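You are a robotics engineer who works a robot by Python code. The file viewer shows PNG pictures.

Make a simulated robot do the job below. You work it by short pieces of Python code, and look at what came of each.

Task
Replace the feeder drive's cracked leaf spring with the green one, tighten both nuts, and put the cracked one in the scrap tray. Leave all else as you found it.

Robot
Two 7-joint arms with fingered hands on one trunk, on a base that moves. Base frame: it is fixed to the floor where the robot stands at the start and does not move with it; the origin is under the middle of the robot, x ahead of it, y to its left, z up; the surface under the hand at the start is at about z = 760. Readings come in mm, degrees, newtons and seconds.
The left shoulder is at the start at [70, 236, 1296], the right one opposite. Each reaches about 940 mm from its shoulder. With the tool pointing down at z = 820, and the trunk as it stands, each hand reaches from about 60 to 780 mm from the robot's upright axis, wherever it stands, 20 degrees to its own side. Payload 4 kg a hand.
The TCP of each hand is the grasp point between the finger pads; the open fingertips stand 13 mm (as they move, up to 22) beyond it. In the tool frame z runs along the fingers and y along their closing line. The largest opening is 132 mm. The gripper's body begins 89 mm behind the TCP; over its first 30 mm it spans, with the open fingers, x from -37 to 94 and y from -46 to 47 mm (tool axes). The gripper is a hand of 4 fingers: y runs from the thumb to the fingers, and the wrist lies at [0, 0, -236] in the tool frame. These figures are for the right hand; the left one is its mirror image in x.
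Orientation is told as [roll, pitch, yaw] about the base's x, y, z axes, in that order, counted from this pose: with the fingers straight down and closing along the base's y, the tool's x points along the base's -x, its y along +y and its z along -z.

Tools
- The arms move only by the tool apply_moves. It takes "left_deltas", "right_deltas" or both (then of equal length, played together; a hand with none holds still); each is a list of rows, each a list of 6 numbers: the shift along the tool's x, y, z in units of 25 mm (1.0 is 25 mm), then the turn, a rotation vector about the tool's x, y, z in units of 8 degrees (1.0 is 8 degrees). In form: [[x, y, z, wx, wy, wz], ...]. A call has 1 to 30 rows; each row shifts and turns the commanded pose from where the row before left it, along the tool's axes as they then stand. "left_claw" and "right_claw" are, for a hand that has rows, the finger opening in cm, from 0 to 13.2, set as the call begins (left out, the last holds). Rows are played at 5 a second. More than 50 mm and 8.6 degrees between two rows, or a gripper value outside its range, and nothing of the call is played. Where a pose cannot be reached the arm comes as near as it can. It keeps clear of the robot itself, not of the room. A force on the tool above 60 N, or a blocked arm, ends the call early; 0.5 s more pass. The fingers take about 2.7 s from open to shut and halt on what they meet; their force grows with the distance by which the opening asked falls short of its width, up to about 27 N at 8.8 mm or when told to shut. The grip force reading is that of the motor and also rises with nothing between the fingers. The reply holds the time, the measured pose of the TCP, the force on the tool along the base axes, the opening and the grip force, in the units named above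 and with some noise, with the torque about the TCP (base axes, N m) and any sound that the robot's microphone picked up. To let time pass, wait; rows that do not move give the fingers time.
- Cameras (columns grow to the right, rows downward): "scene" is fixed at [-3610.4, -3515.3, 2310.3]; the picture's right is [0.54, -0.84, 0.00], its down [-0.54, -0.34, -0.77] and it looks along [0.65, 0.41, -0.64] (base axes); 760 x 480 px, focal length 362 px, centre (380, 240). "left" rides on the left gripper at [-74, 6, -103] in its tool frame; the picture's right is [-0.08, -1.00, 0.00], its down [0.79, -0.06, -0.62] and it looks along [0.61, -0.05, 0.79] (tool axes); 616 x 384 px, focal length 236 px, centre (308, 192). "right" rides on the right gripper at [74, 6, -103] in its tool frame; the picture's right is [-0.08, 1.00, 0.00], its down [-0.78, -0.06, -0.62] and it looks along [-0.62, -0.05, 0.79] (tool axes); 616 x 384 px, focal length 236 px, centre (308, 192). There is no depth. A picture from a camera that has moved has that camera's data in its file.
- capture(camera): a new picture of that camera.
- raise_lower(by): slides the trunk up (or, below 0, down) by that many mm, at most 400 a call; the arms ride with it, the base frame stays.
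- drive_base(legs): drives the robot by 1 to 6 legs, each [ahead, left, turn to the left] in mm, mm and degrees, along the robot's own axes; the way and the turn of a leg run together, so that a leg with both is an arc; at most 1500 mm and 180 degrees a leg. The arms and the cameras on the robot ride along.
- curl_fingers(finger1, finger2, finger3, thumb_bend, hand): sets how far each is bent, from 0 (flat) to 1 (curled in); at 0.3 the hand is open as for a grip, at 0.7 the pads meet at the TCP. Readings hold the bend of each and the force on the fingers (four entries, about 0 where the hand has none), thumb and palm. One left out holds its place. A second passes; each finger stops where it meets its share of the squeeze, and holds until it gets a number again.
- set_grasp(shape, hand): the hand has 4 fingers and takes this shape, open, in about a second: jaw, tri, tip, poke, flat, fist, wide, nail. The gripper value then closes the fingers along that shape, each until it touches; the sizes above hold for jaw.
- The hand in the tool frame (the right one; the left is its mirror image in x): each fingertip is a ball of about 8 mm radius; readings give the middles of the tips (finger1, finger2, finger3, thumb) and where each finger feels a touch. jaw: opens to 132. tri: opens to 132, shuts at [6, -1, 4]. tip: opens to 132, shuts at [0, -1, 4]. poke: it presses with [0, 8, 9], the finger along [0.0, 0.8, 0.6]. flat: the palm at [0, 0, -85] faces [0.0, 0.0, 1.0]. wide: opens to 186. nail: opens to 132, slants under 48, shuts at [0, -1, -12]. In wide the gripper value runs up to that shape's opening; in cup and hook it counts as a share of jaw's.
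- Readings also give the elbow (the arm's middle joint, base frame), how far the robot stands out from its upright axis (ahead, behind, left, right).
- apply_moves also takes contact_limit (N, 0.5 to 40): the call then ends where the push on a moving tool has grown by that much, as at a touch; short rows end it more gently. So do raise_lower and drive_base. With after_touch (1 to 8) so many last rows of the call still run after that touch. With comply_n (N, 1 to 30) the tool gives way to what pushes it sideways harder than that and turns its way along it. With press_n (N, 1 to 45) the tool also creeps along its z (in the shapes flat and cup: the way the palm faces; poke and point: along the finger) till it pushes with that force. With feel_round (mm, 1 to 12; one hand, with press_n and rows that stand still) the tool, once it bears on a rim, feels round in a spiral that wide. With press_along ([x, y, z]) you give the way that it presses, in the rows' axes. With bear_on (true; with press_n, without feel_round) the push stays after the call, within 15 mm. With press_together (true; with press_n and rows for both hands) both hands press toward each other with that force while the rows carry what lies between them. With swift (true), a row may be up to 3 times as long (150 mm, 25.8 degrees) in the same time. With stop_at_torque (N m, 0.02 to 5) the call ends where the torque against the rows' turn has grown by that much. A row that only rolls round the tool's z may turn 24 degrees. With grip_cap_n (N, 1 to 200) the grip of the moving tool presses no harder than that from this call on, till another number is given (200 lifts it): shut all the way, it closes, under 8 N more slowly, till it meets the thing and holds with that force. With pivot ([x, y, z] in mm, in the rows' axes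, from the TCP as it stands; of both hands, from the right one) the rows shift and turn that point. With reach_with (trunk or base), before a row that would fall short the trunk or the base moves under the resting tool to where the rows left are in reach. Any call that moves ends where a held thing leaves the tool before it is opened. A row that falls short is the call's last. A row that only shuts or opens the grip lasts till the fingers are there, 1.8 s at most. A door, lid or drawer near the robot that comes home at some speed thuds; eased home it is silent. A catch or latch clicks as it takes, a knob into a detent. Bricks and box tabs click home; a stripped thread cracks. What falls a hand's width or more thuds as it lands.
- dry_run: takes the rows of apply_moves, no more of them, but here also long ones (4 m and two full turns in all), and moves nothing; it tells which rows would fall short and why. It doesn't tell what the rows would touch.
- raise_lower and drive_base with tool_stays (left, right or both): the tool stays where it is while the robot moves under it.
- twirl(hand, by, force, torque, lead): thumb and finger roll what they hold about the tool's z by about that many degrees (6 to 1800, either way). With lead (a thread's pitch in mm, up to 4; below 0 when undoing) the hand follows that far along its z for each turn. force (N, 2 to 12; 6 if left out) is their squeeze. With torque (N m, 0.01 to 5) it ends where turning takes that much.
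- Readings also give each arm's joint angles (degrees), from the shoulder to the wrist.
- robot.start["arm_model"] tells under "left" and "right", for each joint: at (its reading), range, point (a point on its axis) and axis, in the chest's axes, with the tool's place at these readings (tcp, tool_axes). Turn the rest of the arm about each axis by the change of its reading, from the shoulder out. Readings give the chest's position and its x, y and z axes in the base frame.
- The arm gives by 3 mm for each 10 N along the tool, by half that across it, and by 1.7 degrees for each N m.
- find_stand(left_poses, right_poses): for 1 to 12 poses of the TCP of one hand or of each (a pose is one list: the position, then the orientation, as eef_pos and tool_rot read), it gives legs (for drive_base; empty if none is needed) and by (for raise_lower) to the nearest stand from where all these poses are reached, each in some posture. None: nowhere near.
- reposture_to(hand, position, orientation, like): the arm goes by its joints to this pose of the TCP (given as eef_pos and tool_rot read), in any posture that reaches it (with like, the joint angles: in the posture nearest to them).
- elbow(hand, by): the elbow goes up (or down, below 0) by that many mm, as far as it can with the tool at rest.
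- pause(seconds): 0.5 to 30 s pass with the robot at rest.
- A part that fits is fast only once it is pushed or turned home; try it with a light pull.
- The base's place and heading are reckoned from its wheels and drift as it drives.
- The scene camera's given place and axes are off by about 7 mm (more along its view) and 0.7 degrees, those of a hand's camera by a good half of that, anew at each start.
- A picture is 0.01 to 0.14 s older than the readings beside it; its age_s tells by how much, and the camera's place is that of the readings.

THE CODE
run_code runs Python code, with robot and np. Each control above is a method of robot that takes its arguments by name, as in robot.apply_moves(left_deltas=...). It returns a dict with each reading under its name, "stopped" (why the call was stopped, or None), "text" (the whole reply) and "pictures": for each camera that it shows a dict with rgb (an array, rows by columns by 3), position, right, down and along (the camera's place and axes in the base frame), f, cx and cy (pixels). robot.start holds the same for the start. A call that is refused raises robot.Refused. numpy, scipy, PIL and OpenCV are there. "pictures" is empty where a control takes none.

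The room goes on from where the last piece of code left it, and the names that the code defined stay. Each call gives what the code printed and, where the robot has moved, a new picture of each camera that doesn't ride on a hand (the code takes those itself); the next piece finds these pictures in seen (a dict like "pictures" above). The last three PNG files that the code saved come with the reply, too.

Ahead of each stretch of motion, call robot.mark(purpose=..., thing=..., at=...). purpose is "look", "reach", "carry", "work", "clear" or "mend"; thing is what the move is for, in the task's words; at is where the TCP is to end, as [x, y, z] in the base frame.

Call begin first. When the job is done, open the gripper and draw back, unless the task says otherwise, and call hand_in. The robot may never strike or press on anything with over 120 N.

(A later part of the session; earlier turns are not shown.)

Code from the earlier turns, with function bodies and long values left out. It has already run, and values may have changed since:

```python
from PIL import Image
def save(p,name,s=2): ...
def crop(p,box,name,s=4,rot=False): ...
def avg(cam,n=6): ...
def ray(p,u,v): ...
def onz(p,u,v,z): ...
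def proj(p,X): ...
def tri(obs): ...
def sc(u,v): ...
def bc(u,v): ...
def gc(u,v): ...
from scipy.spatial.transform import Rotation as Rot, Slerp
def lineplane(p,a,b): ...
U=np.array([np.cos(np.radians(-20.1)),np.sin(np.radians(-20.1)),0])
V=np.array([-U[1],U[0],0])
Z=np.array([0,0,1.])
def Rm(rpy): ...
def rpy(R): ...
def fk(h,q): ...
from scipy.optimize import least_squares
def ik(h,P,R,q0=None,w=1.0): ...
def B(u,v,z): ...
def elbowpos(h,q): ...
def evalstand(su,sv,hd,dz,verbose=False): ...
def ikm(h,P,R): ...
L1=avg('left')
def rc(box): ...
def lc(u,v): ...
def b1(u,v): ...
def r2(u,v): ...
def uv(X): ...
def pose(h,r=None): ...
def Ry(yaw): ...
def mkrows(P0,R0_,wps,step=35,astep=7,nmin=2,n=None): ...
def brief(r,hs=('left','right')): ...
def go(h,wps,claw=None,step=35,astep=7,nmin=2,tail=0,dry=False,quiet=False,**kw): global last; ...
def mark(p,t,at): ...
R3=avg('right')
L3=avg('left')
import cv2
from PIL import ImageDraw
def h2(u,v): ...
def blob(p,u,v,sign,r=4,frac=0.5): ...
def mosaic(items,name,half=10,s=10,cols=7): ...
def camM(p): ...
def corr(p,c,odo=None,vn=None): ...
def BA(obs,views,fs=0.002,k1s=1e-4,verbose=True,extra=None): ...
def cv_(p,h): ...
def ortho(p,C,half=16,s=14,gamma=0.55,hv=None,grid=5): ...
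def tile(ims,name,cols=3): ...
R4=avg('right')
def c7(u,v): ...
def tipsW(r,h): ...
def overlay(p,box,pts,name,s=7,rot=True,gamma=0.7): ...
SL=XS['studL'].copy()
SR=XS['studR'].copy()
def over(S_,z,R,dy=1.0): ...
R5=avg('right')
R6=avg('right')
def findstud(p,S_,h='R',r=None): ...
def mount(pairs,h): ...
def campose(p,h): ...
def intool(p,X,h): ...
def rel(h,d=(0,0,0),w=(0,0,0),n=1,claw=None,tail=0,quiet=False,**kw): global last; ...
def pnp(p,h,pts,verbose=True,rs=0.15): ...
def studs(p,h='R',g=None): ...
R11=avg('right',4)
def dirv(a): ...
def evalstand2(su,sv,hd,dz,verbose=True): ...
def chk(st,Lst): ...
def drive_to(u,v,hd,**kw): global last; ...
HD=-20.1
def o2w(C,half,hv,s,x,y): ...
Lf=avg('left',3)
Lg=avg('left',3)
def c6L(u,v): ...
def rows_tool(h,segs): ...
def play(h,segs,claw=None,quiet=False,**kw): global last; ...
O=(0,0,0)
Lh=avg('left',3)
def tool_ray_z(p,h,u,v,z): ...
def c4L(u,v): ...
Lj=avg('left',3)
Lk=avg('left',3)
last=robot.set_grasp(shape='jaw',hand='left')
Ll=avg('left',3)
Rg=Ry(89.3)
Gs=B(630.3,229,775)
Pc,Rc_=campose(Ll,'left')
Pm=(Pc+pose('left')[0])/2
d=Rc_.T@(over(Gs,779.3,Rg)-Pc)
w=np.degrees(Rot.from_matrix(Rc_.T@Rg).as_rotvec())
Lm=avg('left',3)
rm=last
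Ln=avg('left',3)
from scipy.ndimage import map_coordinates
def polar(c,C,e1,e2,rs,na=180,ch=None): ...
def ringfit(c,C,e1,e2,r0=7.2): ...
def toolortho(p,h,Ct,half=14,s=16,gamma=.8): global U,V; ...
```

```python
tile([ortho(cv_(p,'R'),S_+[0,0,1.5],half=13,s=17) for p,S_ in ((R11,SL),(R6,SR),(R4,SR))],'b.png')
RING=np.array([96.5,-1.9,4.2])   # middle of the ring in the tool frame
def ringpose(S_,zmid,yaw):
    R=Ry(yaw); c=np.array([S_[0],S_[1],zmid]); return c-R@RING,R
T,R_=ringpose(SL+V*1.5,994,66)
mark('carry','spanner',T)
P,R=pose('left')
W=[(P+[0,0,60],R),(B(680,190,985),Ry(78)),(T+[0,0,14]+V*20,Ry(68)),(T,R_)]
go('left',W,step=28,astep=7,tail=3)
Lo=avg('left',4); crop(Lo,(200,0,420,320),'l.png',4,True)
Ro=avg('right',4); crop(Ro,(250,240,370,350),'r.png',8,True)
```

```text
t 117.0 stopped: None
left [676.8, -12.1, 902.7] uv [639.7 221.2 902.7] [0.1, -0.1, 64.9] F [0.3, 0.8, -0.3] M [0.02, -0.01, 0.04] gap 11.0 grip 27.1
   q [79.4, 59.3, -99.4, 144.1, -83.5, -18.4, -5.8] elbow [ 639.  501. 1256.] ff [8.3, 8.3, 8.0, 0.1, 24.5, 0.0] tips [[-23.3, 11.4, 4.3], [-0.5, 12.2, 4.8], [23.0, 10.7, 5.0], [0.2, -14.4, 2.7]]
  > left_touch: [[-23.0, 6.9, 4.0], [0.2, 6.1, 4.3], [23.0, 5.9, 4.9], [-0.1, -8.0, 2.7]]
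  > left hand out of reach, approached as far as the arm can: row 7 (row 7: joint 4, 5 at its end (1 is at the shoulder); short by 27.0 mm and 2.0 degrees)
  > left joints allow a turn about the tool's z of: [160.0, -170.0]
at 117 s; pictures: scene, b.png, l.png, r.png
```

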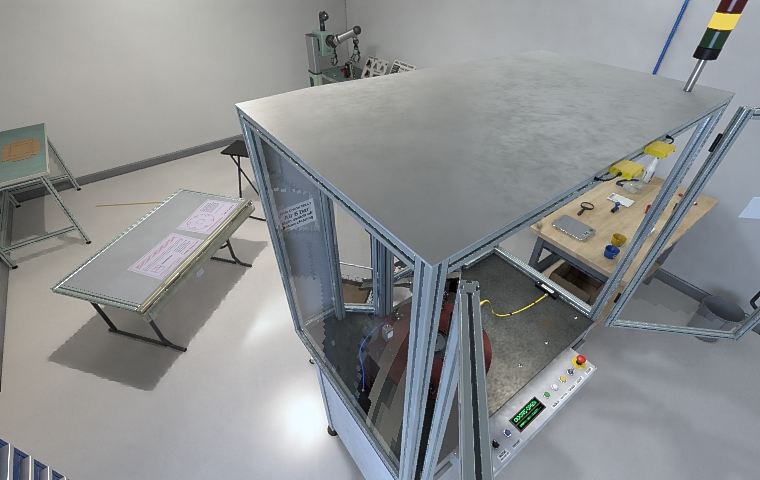

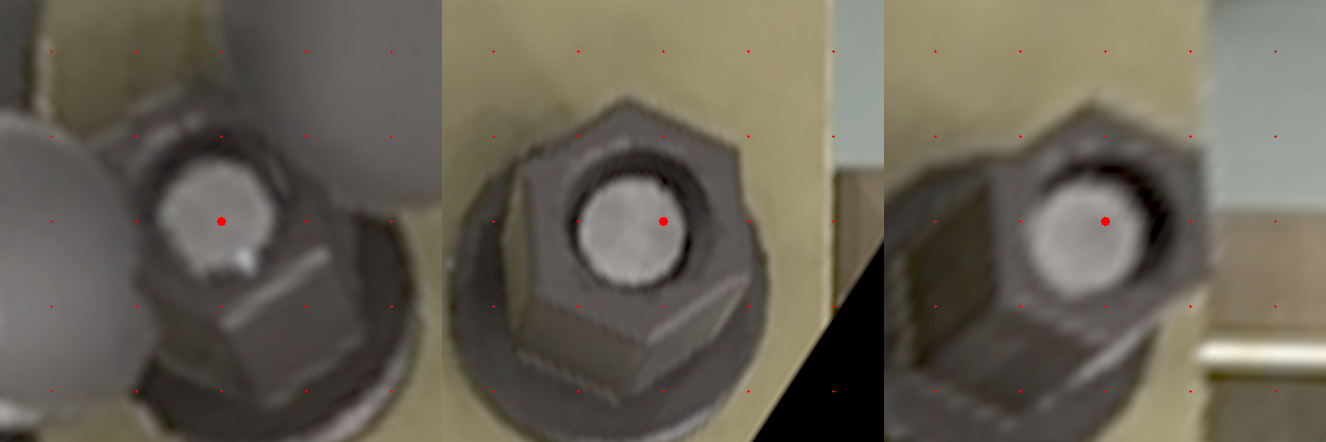

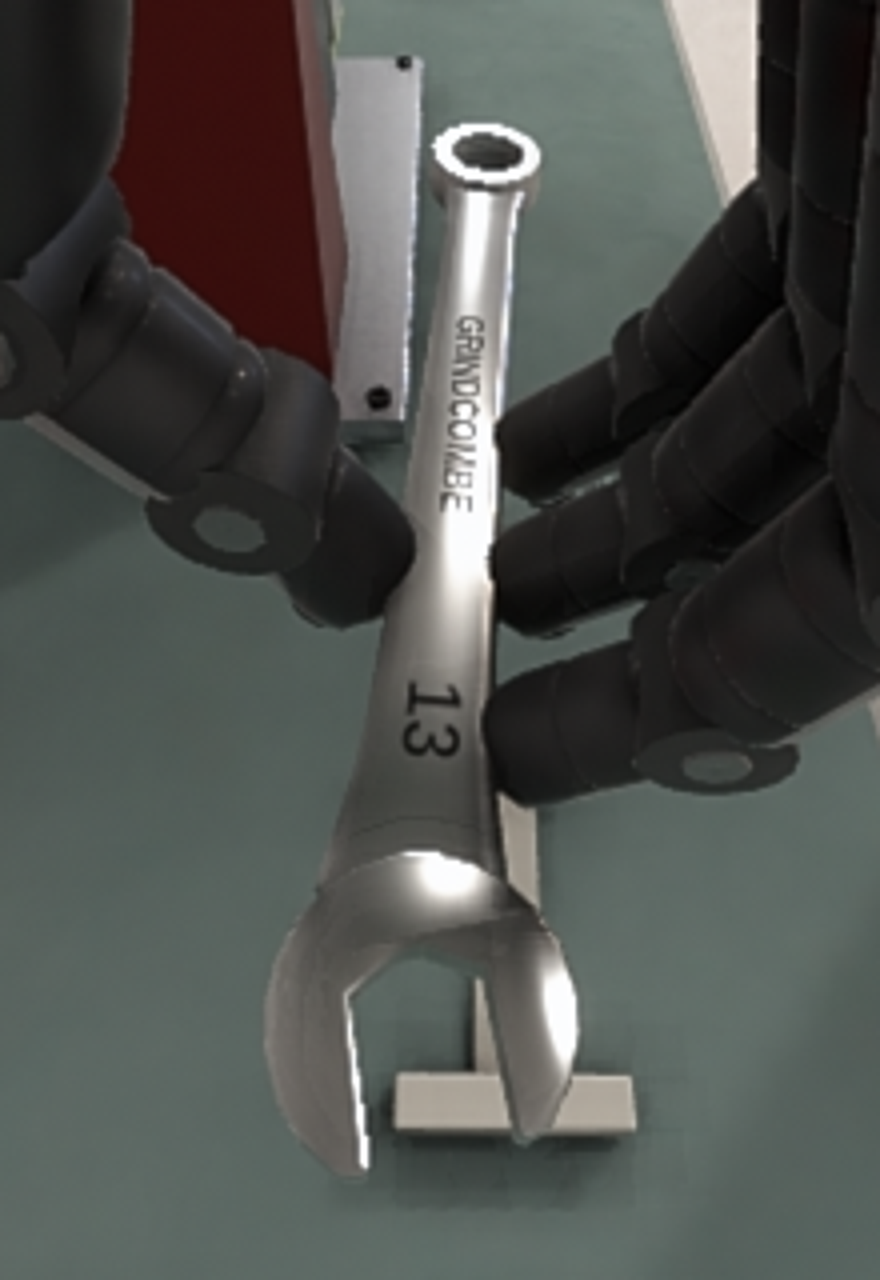

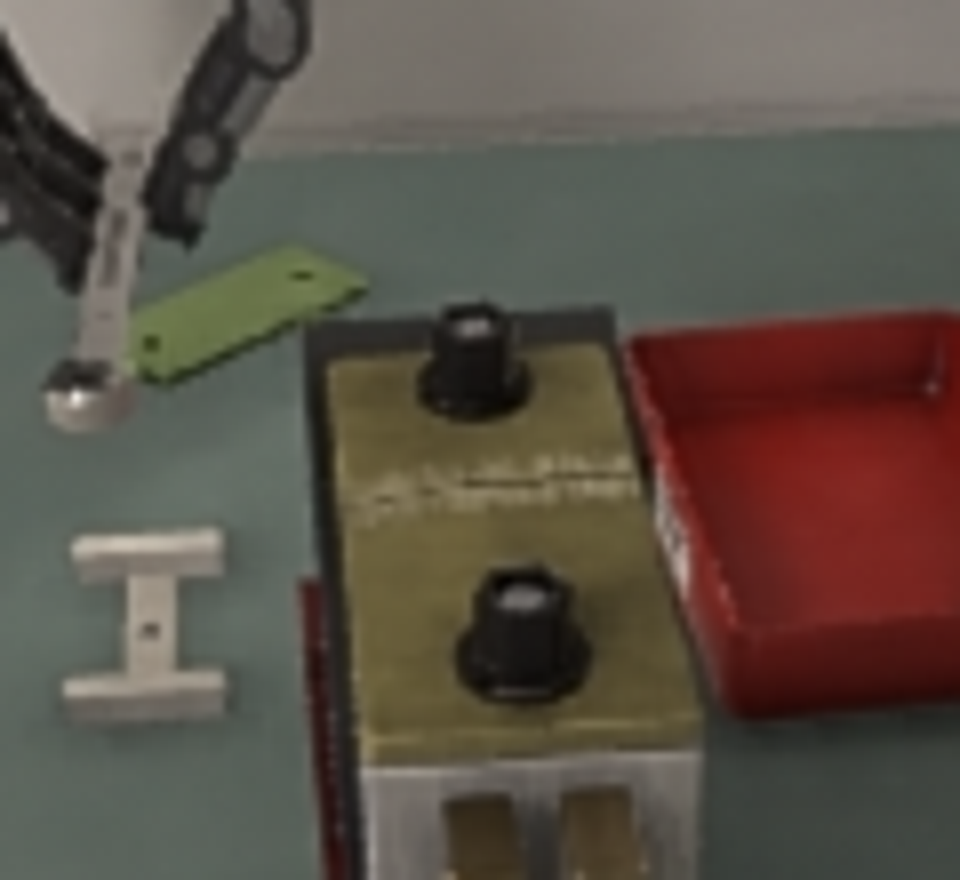

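```python
def gos(h,W,**kw):
    P,R=pose(h); rows=mkrows(P,R,W,kw.get('step',35),kw.get('astep',7))
    t=robot.dry_run(**{h+'_deltas':rows[:30]})['text']
    if 'every row is in reach' not in t or len(rows)+kw.get('tail',0)>30: print('NOT RUN',len(rows),t); return None
    return go(h,W,**kw)
W=[(B(725,200,955),Ry(78)),(T+[0,0,16]+V*35,Ry(68)),(T,R_)]
gos('left',W,step=28,astep=7,tail=3)
Lo=avg('left',4); crop(Lo,(260,220,360,330),'l.png',9,True)
Ro=avg('right',4); crop(Ro,(260,260,360,350),'r.png',10,True)
```

```text
t 120.8 stopped: None
left [733.0, -185.8, 999.7] uv [752.2  77.4 999.7] [-0.4, 0.0, 45.8] F [0.0, -0.5, -0.9] M [0.0, -0.05, -0.04] gap 11.0 grip 27.3
   q [111.8, 28.5, -112.0, 123.8, -70.1, 9.2, -15.7] elbow [ 725.  349. 1404.] ff [8.7, 8.3, 8.3, 0.0, 24.9, 0.0] tips [[-23.3, 11.4, 4.3], [0.5, 10.5, 5.1], [23.0, 10.7, 5.0], [0.2, -14.4, 2.7]]
  > left_mean force: [0.0, -0.17, -0.74]
  > left_touch: [[-22.9, 5.9, 4.7], [0.1, 5.8, 4.6], [22.8, 6.2, 4.0], [-0.4, -7.8, 3.3]]
  > right_mean force: [0.04, -0.22, -0.26]
  > left joints allow a turn about the tool's z of: [160.0, -190.0]
at 121 s; pictures: scene, l.png, r.png
```

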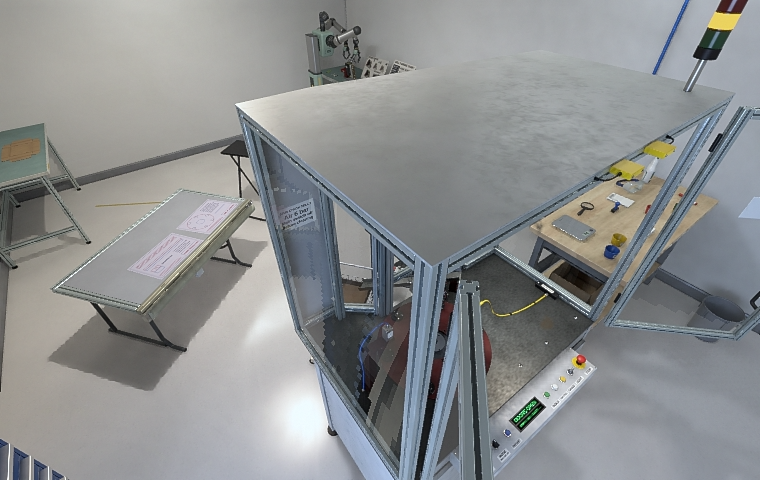

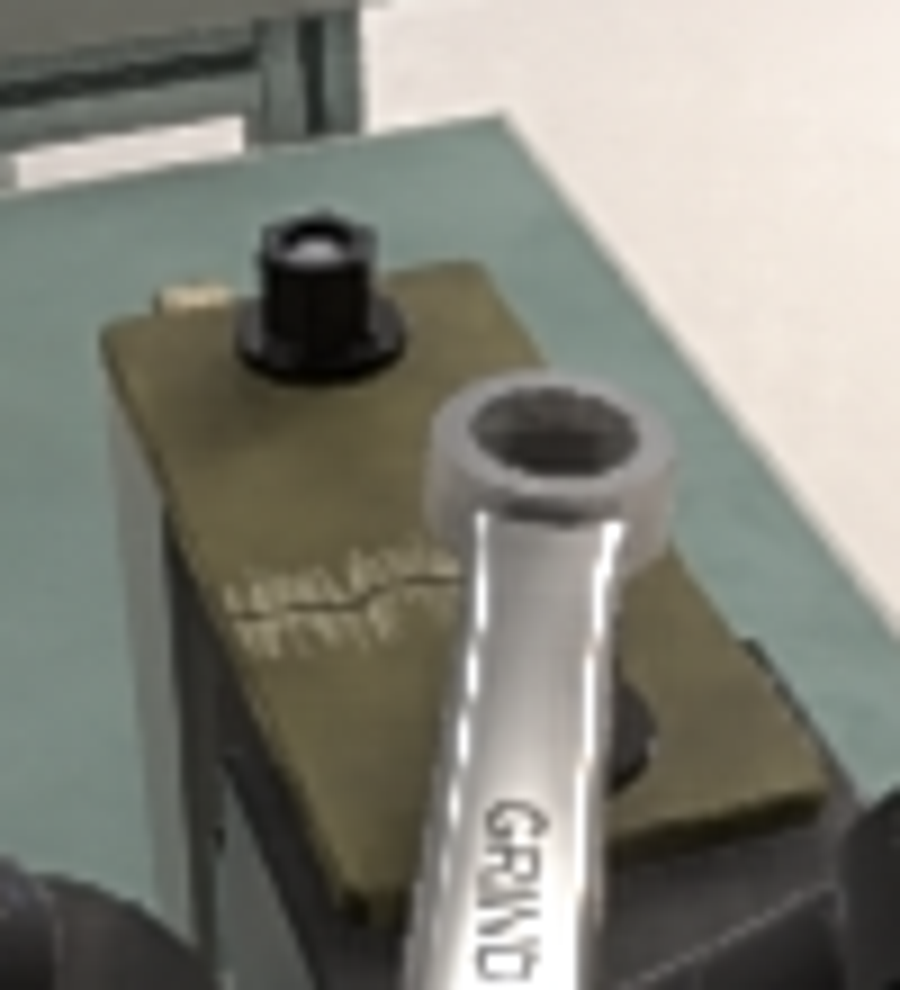

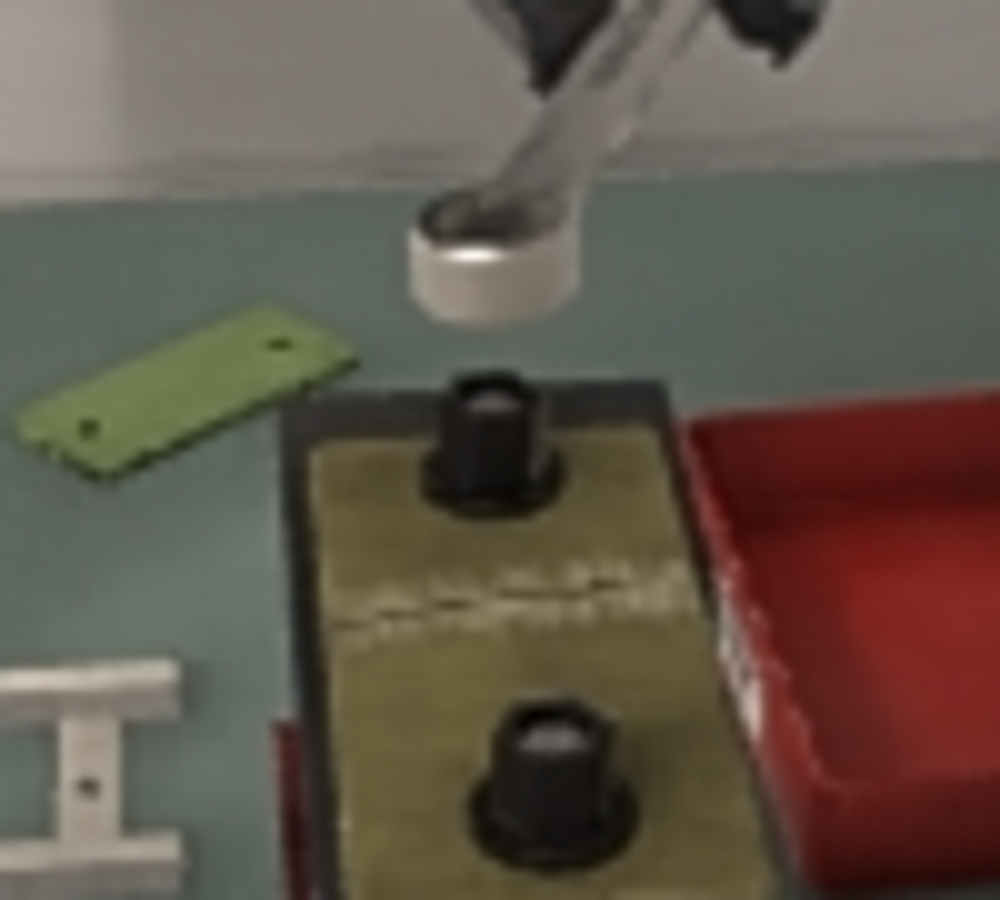

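```python
EV=(SL-SR)*[1,1,0]; EV/=np.linalg.norm(EV); EU=np.array([EV[1],-EV[0],0]); MID=(SL+SR)/2*[1,1,0]
SL=np.r_[(MID+EV*40)[:2],977.6]; SR=np.r_[(MID-EV*40)[:2],977.6]
ZS=967.0
def D(a,b,z): return MID+EU*a+EV*b+Z*z
def projN(c,X):
    d=np.asarray(X)-c['position']; a=d@c['along']; return np.c_[c['cx']+c['f']*(d@c['right'])/a,c['cy']+c['f']*(d@c['down'])/a]
def circ(C,r,z,n=36,ph=0):
    an=np.radians(ph+np.arange(n)*360/n); return np.array([C[0],C[1],z])+r*(np.cos(an)[:,None]*U+np.sin(an)[:,None]*V)
def springpts(z,off=(0,0),ch=2.0):
    o=[]
    for sa,sb in ((1,1),(1,-1),(-1,-1),(-1,1)):
        o+=[D(off[0]+sa*25,off[1]+sb*(55-ch),z),D(off[0]+sa*(25-ch),off[1]+sb*55,z)]
    return np.array(o)
def hullmask(q,shape,o,ss=6):
    m=np.zeros((shape[0]*ss,shape[1]*ss),np.uint8); h=cv2.convexHull(((q-o)*ss-0.5).astype(np.float32))
    cv2.fillConvexPoly(m,np.round(h[:,0]*16).astype(np.int32),255,cv2.LINE_AA,4); return m/255.
def edgefit(p,h,items,x0=None,rs=0.15,iters=4,rng=4.0,chan=None,mask=None,verbose=True):
    # items: list of (3D points whose convex hull is a silhouette, sign of the channel inside)
    c=cv_(p,h[0].upper()); rgb=p['rgb'].astype(float)
    g=chan(rgb); x=np.zeros(6) if x0 is None else x0.copy()
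    for it in range(iters):
        cc=corr(c,np.zeros(7),None,x); S=[]
        for k,(pts,sg) in enumerate(items):
            q=projN(cc,pts); hi=cv2.convexHull(q.astype(np.float32),returnPoints=False)[:,0]; cen=q[hi].mean(0)
            for i,j in zip(hi,np.roll(hi,-1)):
                L_=np.linalg.norm(q[j]-q[i]); n=max(1,int(L_/1.5))
                if L_<0.3: continue
                t_=(q[j]-q[i])/L_; nr=np.array([t_[1],-t_[0]]); nr*=np.sign(nr@(q[i]-cen))
                for t in (np.arange(n)+.5)/n:
                    X=pts[i]*(1-t)+pts[j]*t; a=proj(cc,X)
                    if not(3<a[0]<613 and 3<a[1]<381) or (mask is not None and mask(a)): continue
                    s=np.arange(-rng,rng+.01,.25); pr=map_coordinates(g,[a[1]+s*nr[1]-.5,a[0]+s*nr[0]-.5],order=1); gr=-sg*np.gradient(pr)*4
                    m=gr.argmax()
                    if gr[m]<0.04 or m<2 or m>len(s)-3: continue
                    w=np.clip(gr-0.5*gr[m],0,None)*(np.abs(s-s[m])<1.6); e=(w*s).sum()/w.sum()
                    S.append((X,a+e*nr,nr,k))
        Xs=np.array([s[0] for s in S]); A=np.array([s[1] for s in S]); N=np.array([s[2] for s in S])
        def f(y): return np.r_[((projN(corr(c,np.zeros(7),None,y),Xs)-A)*N).sum(1)/0.5,y[:3]/2.5*3,y[3:]/rs*3]
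        s=least_squares(f,x,loss='cauchy'); x=s.x; rng=max(2.,rng*.7)
    if verbose: print('shift',x,'n',len(S),'medres',np.median(np.abs(s.fun[:-6]))*.5)
    pc=corr(p,np.zeros(7),None,x); o=c['position']-p['position']; pc['position']=pc['position']+o-Rot.from_rotvec(np.radians(x[3:])).apply(o)
    return pc,S
def olive(rgb): 
    rgb=cv2.GaussianBlur(rgb,(0,0),0.5); return ((rgb[...,0]+rgb[...,1])/2-rgb[...,2])/100.
def nutpts(S_,ang,dz=0): return circ(S_,10.5,ZS+dz,36),circ(S_,10.5,ZS+2+dz,36),circ(S_,7.5,ZS+2+dz,6,ang),circ(S_,7.5,ZS+12.3+dz,6,ang)
def drawm(pc,h,box,polys,s=9,gamma=.7,dots=()):
    c=cv_(pc,h[0].upper()); x0,y0,x1,y1=box
    im=Image.fromarray((255*(pc['rgb'][y0:y1,x0:x1]/255.)**gamma).astype(np.uint8)); im=im.resize((im.width*s,im.height*s),Image.BICUBIC); d=ImageDraw.Draw(im)
    for pts in polys:
        q=(projN(c,pts)-[x0,y0])*s; q=q[np.argsort(np.arctan2(*(q-q.mean(0)).T))]; d.line([tuple(a) for a in np.r_[q,q[:1]]],fill=(255,0,0))
    for a in dots:
        a=(np.array(a)-[x0,y0])*s; d.ellipse([a[0]-2,a[1]-2,a[0]+2,a[1]+2],fill=(0,255,255))
    return im.rotate(180)
def items_old(nuts=(6,3.3)):
    it=[(np.r_[springpts(ZS),springpts(ZS-3)],1)]
    for S_,a in zip((SL,SR),nuts):
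        if a is not None: n=nutpts(S_,a); it.append((np.r_[n[0],n[1]],-1))
    return it
def polys_old(nuts=(6,3.3)): return [springpts(ZS)]+[n for S_,a in zip((SL,SR),nuts) if a is not None for n in nutpts(S_,a)[1::2]]
ims=[]
for p,box in ((R5,(130,100,350,240)),(R4,(130,100,350,200))):
    pc,S=edgefit(p,'right',items_old(),chan=olive); ims.append(drawm(pc,'right',box,polys_old(),6,dots=[s[1] for s in S]))
tile(ims,'a.png',1)
Loc,S=edgefit(Lo,'left',items_old(),chan=olive); drawm(Loc,'left',(260,220,360,330),polys_old(),dots=[s[1] for s in S]).save('l.png')
Roc,S=edgefit(Ro,'right',items_old(),chan=olive); drawm(Roc,'right',(260,245,360,350),polys_old(),10,dots=[s[1] for s in S]).save('r.png')
```

```text
shift [ 2.17  1.55 -0.24 -0.63  0.42 -0.39] n 342 medres 0.17729737180517988
shift [ 0.6   1.42  0.09 -0.72  0.   -0.03] n 320 medres 0.2647260243983992
shift [-0.22  0.45  0.07 -0.    0.02 -0.02] n 148 medres 0.27677651483211385
shift [-1.95 -0.09  5.22 -0.85  0.   -0.02] n 163 medres 0.20487623442918493
at 121 s; pictures: a.png, l.png, r.png
```

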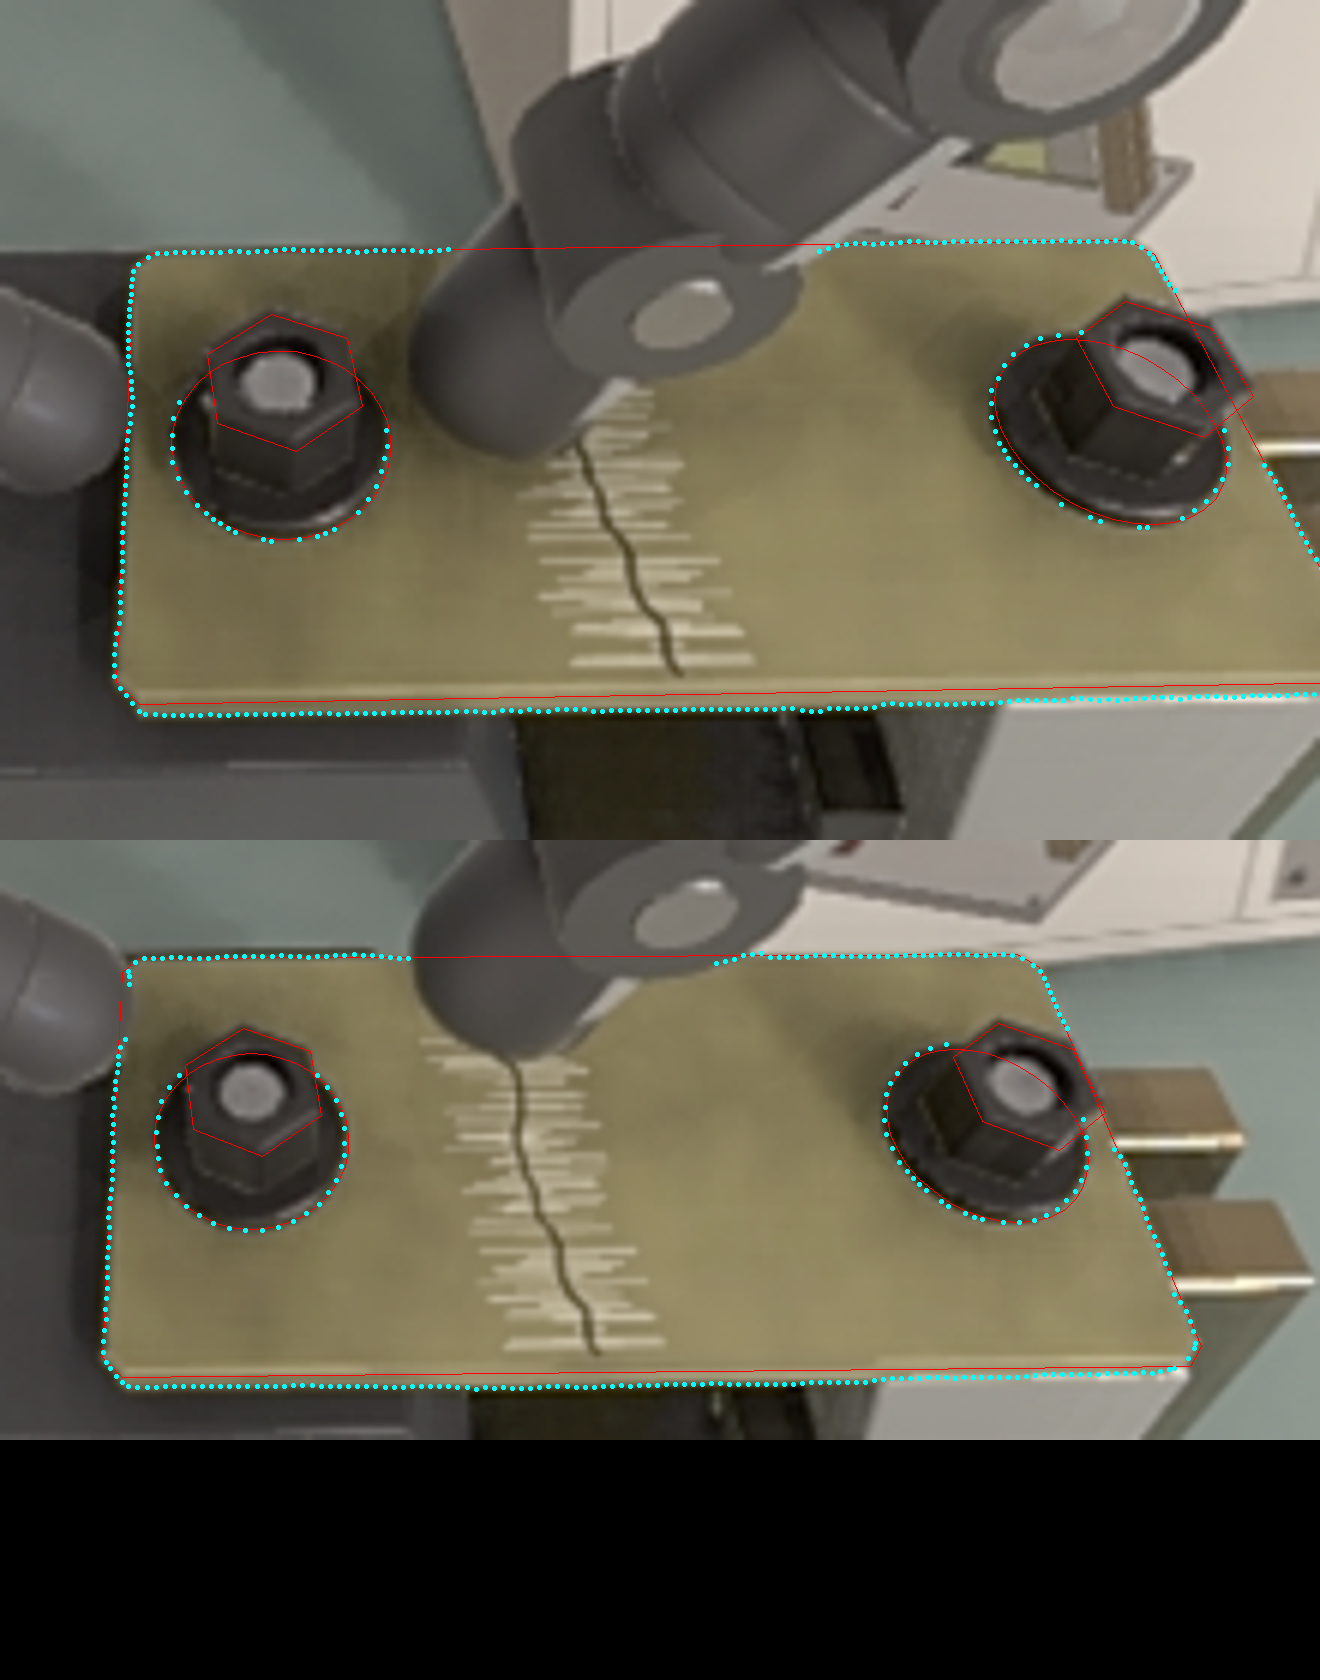

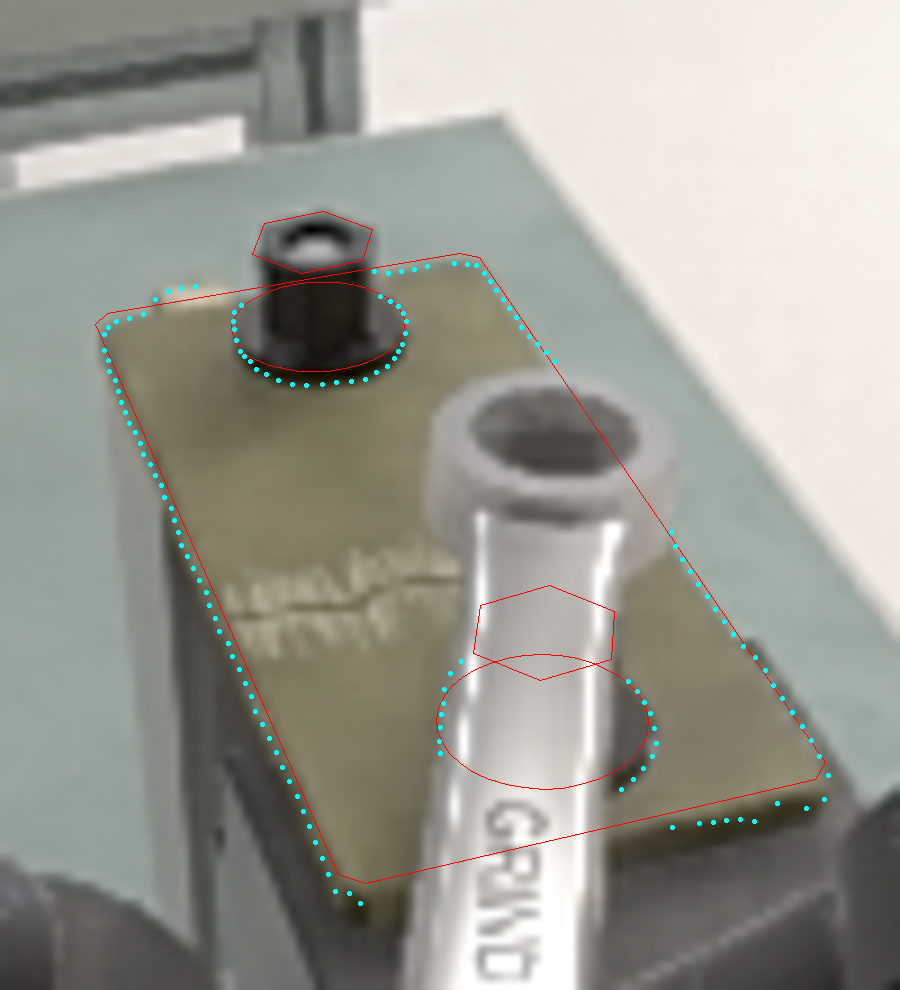

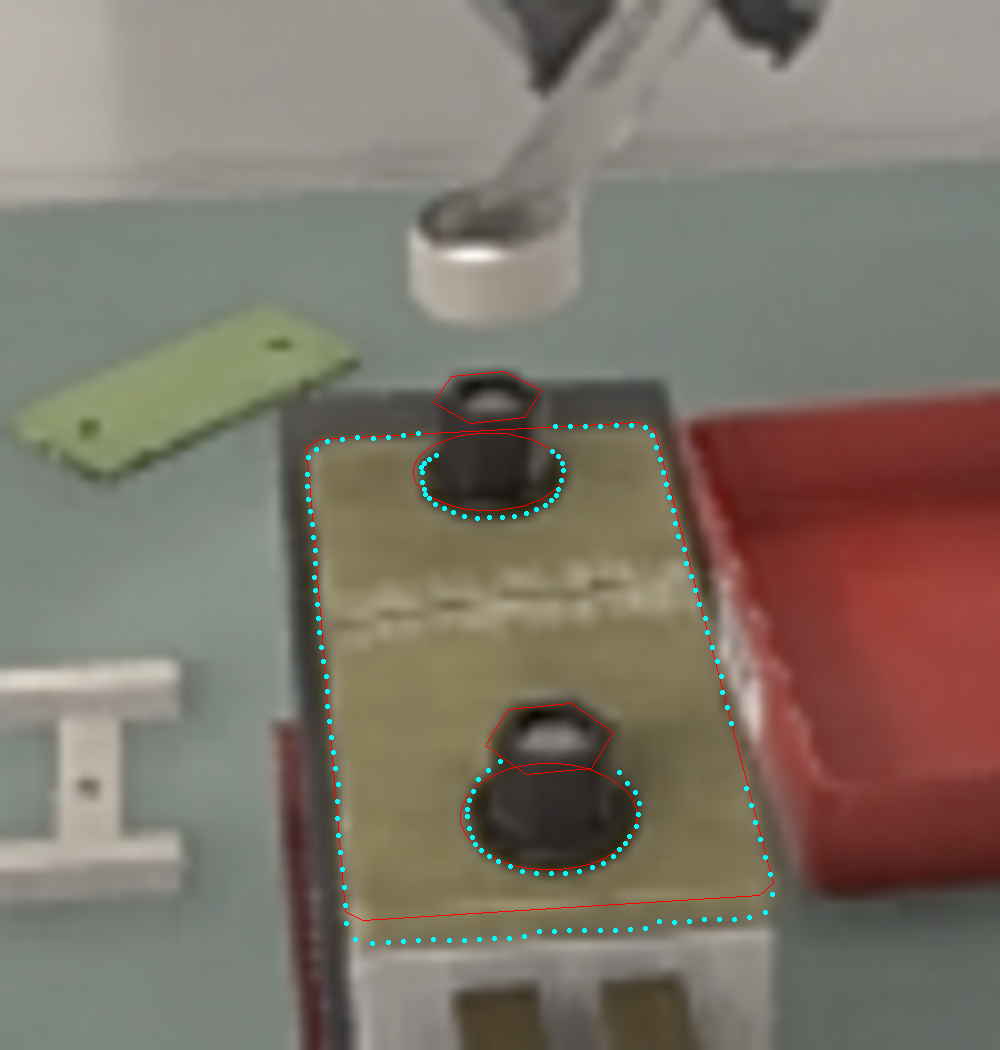

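```python
MP=dict(a=0.,b=0.,rot=0.,th=3.,fl=2.,fr=10.5,hw=25.,hl=55.)
def springpts(z,mp=None,ch=2.0):
    mp=mp or MP; o=[]; r=np.radians(mp['rot'])
    for sa,sb in ((1,1),(1,-1),(-1,-1),(-1,1)):
        for a,b in ((sa*mp['hw'],sb*(mp['hl']-ch)),(sa*(mp['hw']-ch),sb*mp['hl'])): o.append(D(mp['a']+a*np.cos(r)-b*np.sin(r),mp['b']+a*np.sin(r)+b*np.cos(r),z))
    return np.array(o)
def nutpts(S_,ang,dz=0,mp=None):
    mp=mp or MP; return circ(S_,mp['fr'],ZS+dz,36),circ(S_,mp['fr'],ZS+mp['fl']+dz,36),circ(S_,7.5,ZS+mp['fl']+dz,6,ang),circ(S_,7.5,ZS+12+dz,6,ang)
def items_old(nuts=(6,3.3),mp=None):
    mp=mp or MP; it=[(np.r_[springpts(ZS,mp),springpts(ZS-mp['th'],mp)],1)]
    for S_,a in zip((SL,SR),nuts):
        if a is not None: n=nutpts(S_,a,0,mp); it.append((np.r_[n[0],n[1]],-1))
    return it
VW=[(R4,'right'),(R5,'right'),(R6,'right'),(R3,'right'),(L1,'left'),(L3,'left'),(Lo,'left'),(Ro,'right')]
data=[]
for p,h in VW:
    pc,S=edgefit(p,h,items_old(),chan=olive,verbose=False); data.append((cv_(p,h[0].upper()),np.array([s[1] for s in S]),np.array([s[3] for s in S])))
def hulldist(q,A):
    hi=cv2.convexHull(q.astype(np.float32),returnPoints=False)[:,0]; H=q[hi]; E=np.roll(H,-1,0)-H; L_=np.linalg.norm(E,axis=1); k=L_>1e-3; H,E,L_=H[k],E[k],L_[k]
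    N=np.c_[E[:,1],-E[:,0]]/L_[:,None]; N*=np.sign(((H-H.mean(0))*N).sum(1))[:,None]
    return (A@N.T-(H*N).sum(1)).max(1)
keys=list(MP)
def fj(x):
    mp=dict(zip(keys,x[:8])); its=items_old(mp=mp); r=[]
    for i,(c,A,K) in enumerate(data):
        y=x[8+6*i:14+6*i]; cc=corr(c,np.zeros(7),None,y)
        for k,(pts,sg) in enumerate(its):
            if (K==k).any(): r.append(hulldist(projN(cc,pts),A[K==k])/0.5)
        r.append(y[:3]/(0.8 if i<6 else 2.5)*3); r.append(y[3:]/0.12*3)
    return np.concatenate(r)
s=least_squares(fj,np.r_[[MP[k] for k in keys],np.zeros(6*len(data))],loss='soft_l1',max_nfev=30)
MP=dict(zip(keys,s.x[:8])); print({k:round(v,2) for k,v in MP.items()}); print(s.x[8:].reshape(-1,6))
Loc,S=edgefit(Lo,'left',items_old(),chan=olive,rs=.1); Roc,S=edgefit(Ro,'right',items_old(),chan=olive,rs=.1)
def ringL(pc,guess=RING-[0,0,4.2]):
    c=cv_(pc,'L'); P,R=campose(pc,'left'); C,r,amp,ph,sd=ringfit(c,P+R@guess,R[:,0],R[:,1]); return c,proj(c,C),R.T@(C-P)
c,q,rt=ringL(Loc); print(rt)
X,e=tri([(c,*q),(cv_(Roc,'R'),360-495/10,350-222/10)]); print('ring top',uv(X),e,'minus stud',uv(X-SL),'in tool',intool(Loc,X,'left'))
pl=polys_old()+[circ(X,10.6,X[2]),circ(X,10.6,X[2]-9),circ(X,7.2,X[2])]
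drawm(Loc,'left',(260,220,360,330),pl).save('l.png'); drawm(Roc,'right',(280,285,340,345),pl,16).save('r.png')
```

```text
{'a': np.float64(-0.35), 'b': np.float64(0.07), 'rot': np.float64(-0.01), 'th': np.float64(4.25), 'fl': np.float64(2.64), 'fr': np.float64(10.25), 'hw': np.float64(24.74), 'hl': np.float64(54.72)}
[[ 0.1   0.1   0.35 -0.23 -0.    0.07]
 [ 0.42  0.   -0.11 -0.05  0.02 -0.02]
 [-0.57 -1.2   1.   -0.05  0.01  0.04]
 [ 0.51 -0.19 -1.56 -0.02 -0.    0.03]
 [-0.22 -0.42 -0.11 -0.02  0.02 -0.03]
 [-0.08  1.25  0.04 -0.03  0.02 -0.01]
 [-0.3   0.65  0.11 -0.03  0.02 -0.02]
 [-1.23 -0.63 -0.23 -0.02  0.01 -0.  ]]
shift [-0.86 -0.28 -0.03 -0.01  0.01 -0.01] n 143 medres 0.2737562572368778
shift [-1.25 -0.68 -0.26 -0.01  0.   -0.01] n 159 medres 0.2020646157888888
[96.69 -1.84  0.  ]
ring top [ 714.21  -12.11 1000.88] [array([ 0.8, -0.3]), array([0.5, 0.2])] minus stud [ 0.67  0.85 23.28] in tool [97.12 -2.51  0.52]
at 121 s; pictures: l.png, r.png
```

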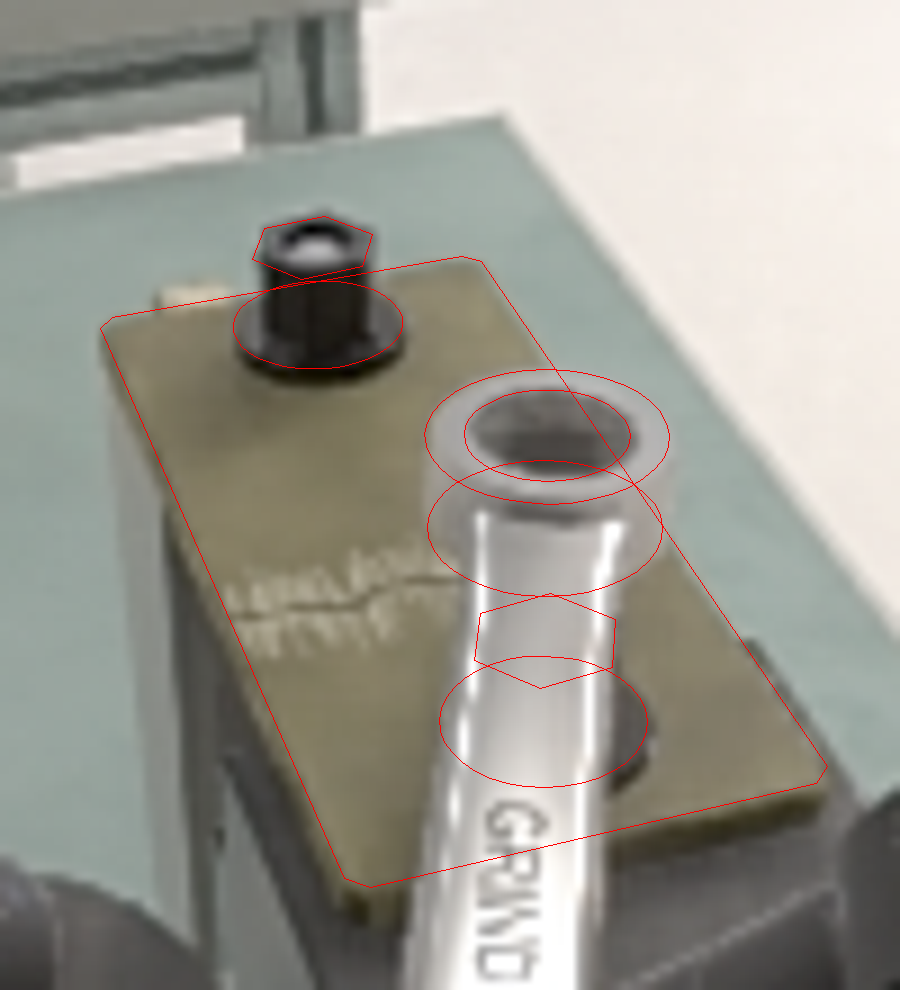

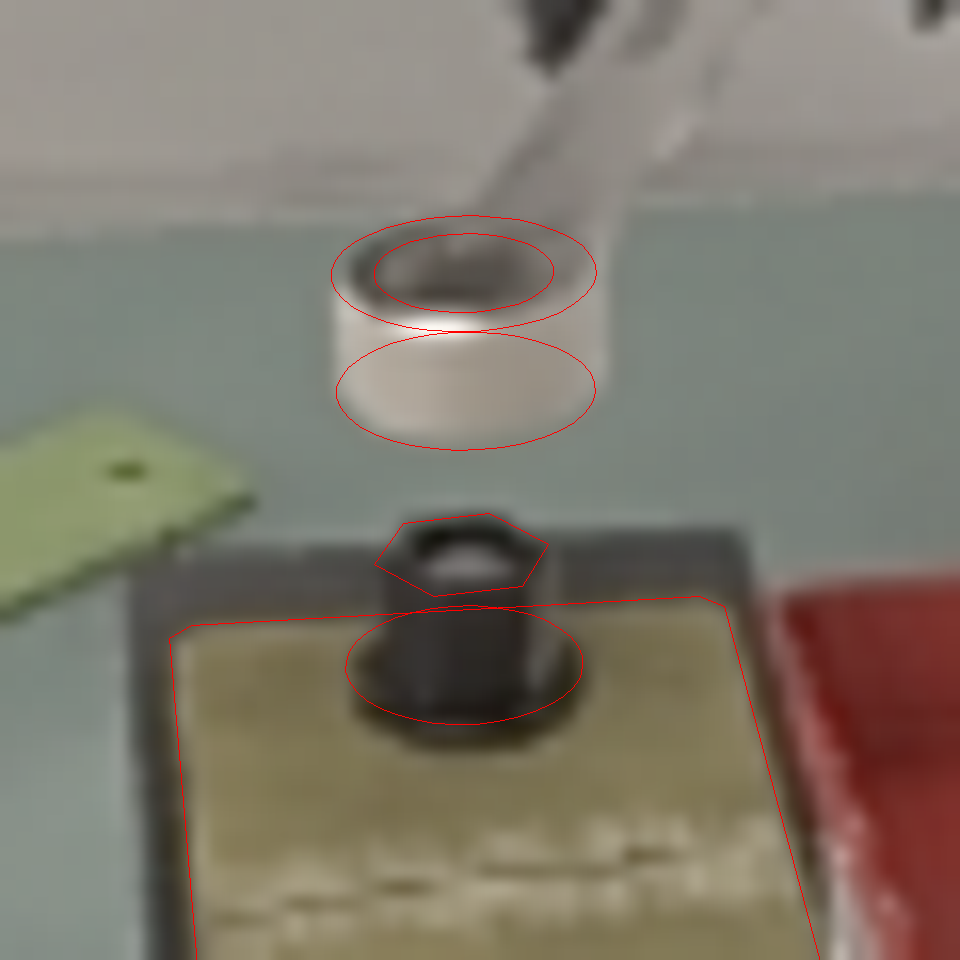

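```python
def wrel(h,dw,w=O,n=2,**kw):   # shift given in bench axes u,v,z
    P,R=pose(h); return rel(h,R.T@B(*dw),w,n,**kw)
mark('work','left nut',T-[0,0,20])
wrel('left',(-0.8,-0.85,-10.5),n=3,tail=2)
def ringcheck(S_,nuts=(6,3.3),boxL=(270,225,345,300),boxR=None,its=None,chan=None):
    global Lo,Ro,Loc,Roc
    Lo=avg('left',4); Ro=avg('right',4); its=its or items_old(nuts); chan=chan or olive
    Loc,S=edgefit(Lo,'left',its,chan=chan,rs=.1); Roc,S=edgefit(Ro,'right',its,chan=chan,rs=.1)
    c,q,rt=ringL(Loc); P,R=campose(Loc,'left'); X=P+R@tool_ray_z(Loc,'left',*q,0.3)
    print('ring in tool',rt,'ring top by left cam minus stud',uv(X-S_),'yaw',rpy(R)[2]-HD)
    pl=polys_old(nuts)+[circ(X,10.8,X[2]),circ(X,10.8,X[2]-9),circ(X,7.2,X[2])]
    a=proj(cv_(Roc,'R'),S_).astype(int); boxR=boxR or (a[0]-25,a[1]-25,a[0]+25,a[1]+25)
    tile([drawm(Loc,'left',boxL,pl,10),drawm(Roc,'right',boxR,pl,15)],'a.png',2)
    tile([drawm(Loc,'left',boxL,[],10),drawm(Roc,'right',boxR,[],15)],'b.png',2)
    return X
X=ringcheck(SL)
```

```text
t 121.9 stopped: None
left [730.9, -186.7, 990.8] uv [750.5  75.9 990.8] [-0.4, 0.0, 45.8] F [-0.2, -0.3, -0.4] M [0.05, -0.02, -0.02] gap 11.0 grip 27.3
   q [110.7, 28.1, -112.5, 123.6, -69.6, 7.9, -15.6] elbow [ 728.  346. 1398.] ff [8.7, 8.2, 8.3, 0.0, 24.9, 0.0] tips [[-23.3, 11.4, 4.3], [0.5, 10.5, 5.1], [23.0, 10.7, 5.0], [0.2, -14.4, 2.7]]
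  > left_mean force: [0.11, -0.07, -0.92]
  > left_touch: [[-22.9, 6.4, 3.7], [0.5, 6.2, 4.5], [22.6, 6.2, 4.2], [0.7, -8.0, 3.2]]
  > right_mean force: [0.09, 0.08, -0.12]
  > left joints allow a turn about the tool's z of: [160.0, -190.0]
shift [-0.73 -1.77 -0.75  0.    0.62 -0.  ] n 145 medres 0.23426130680415472
shift [-1.27 -0.77 -0.23 -0.01  0.   -0.01] n 159 medres 0.22718573271936882
ring in tool [96.7  -1.82 -0.  ] ring top by left cam minus stud [-1.32 -1.05 13.63] yaw 65.91818267713974
at 122 s; pictures: scene, a.png, b.png
```

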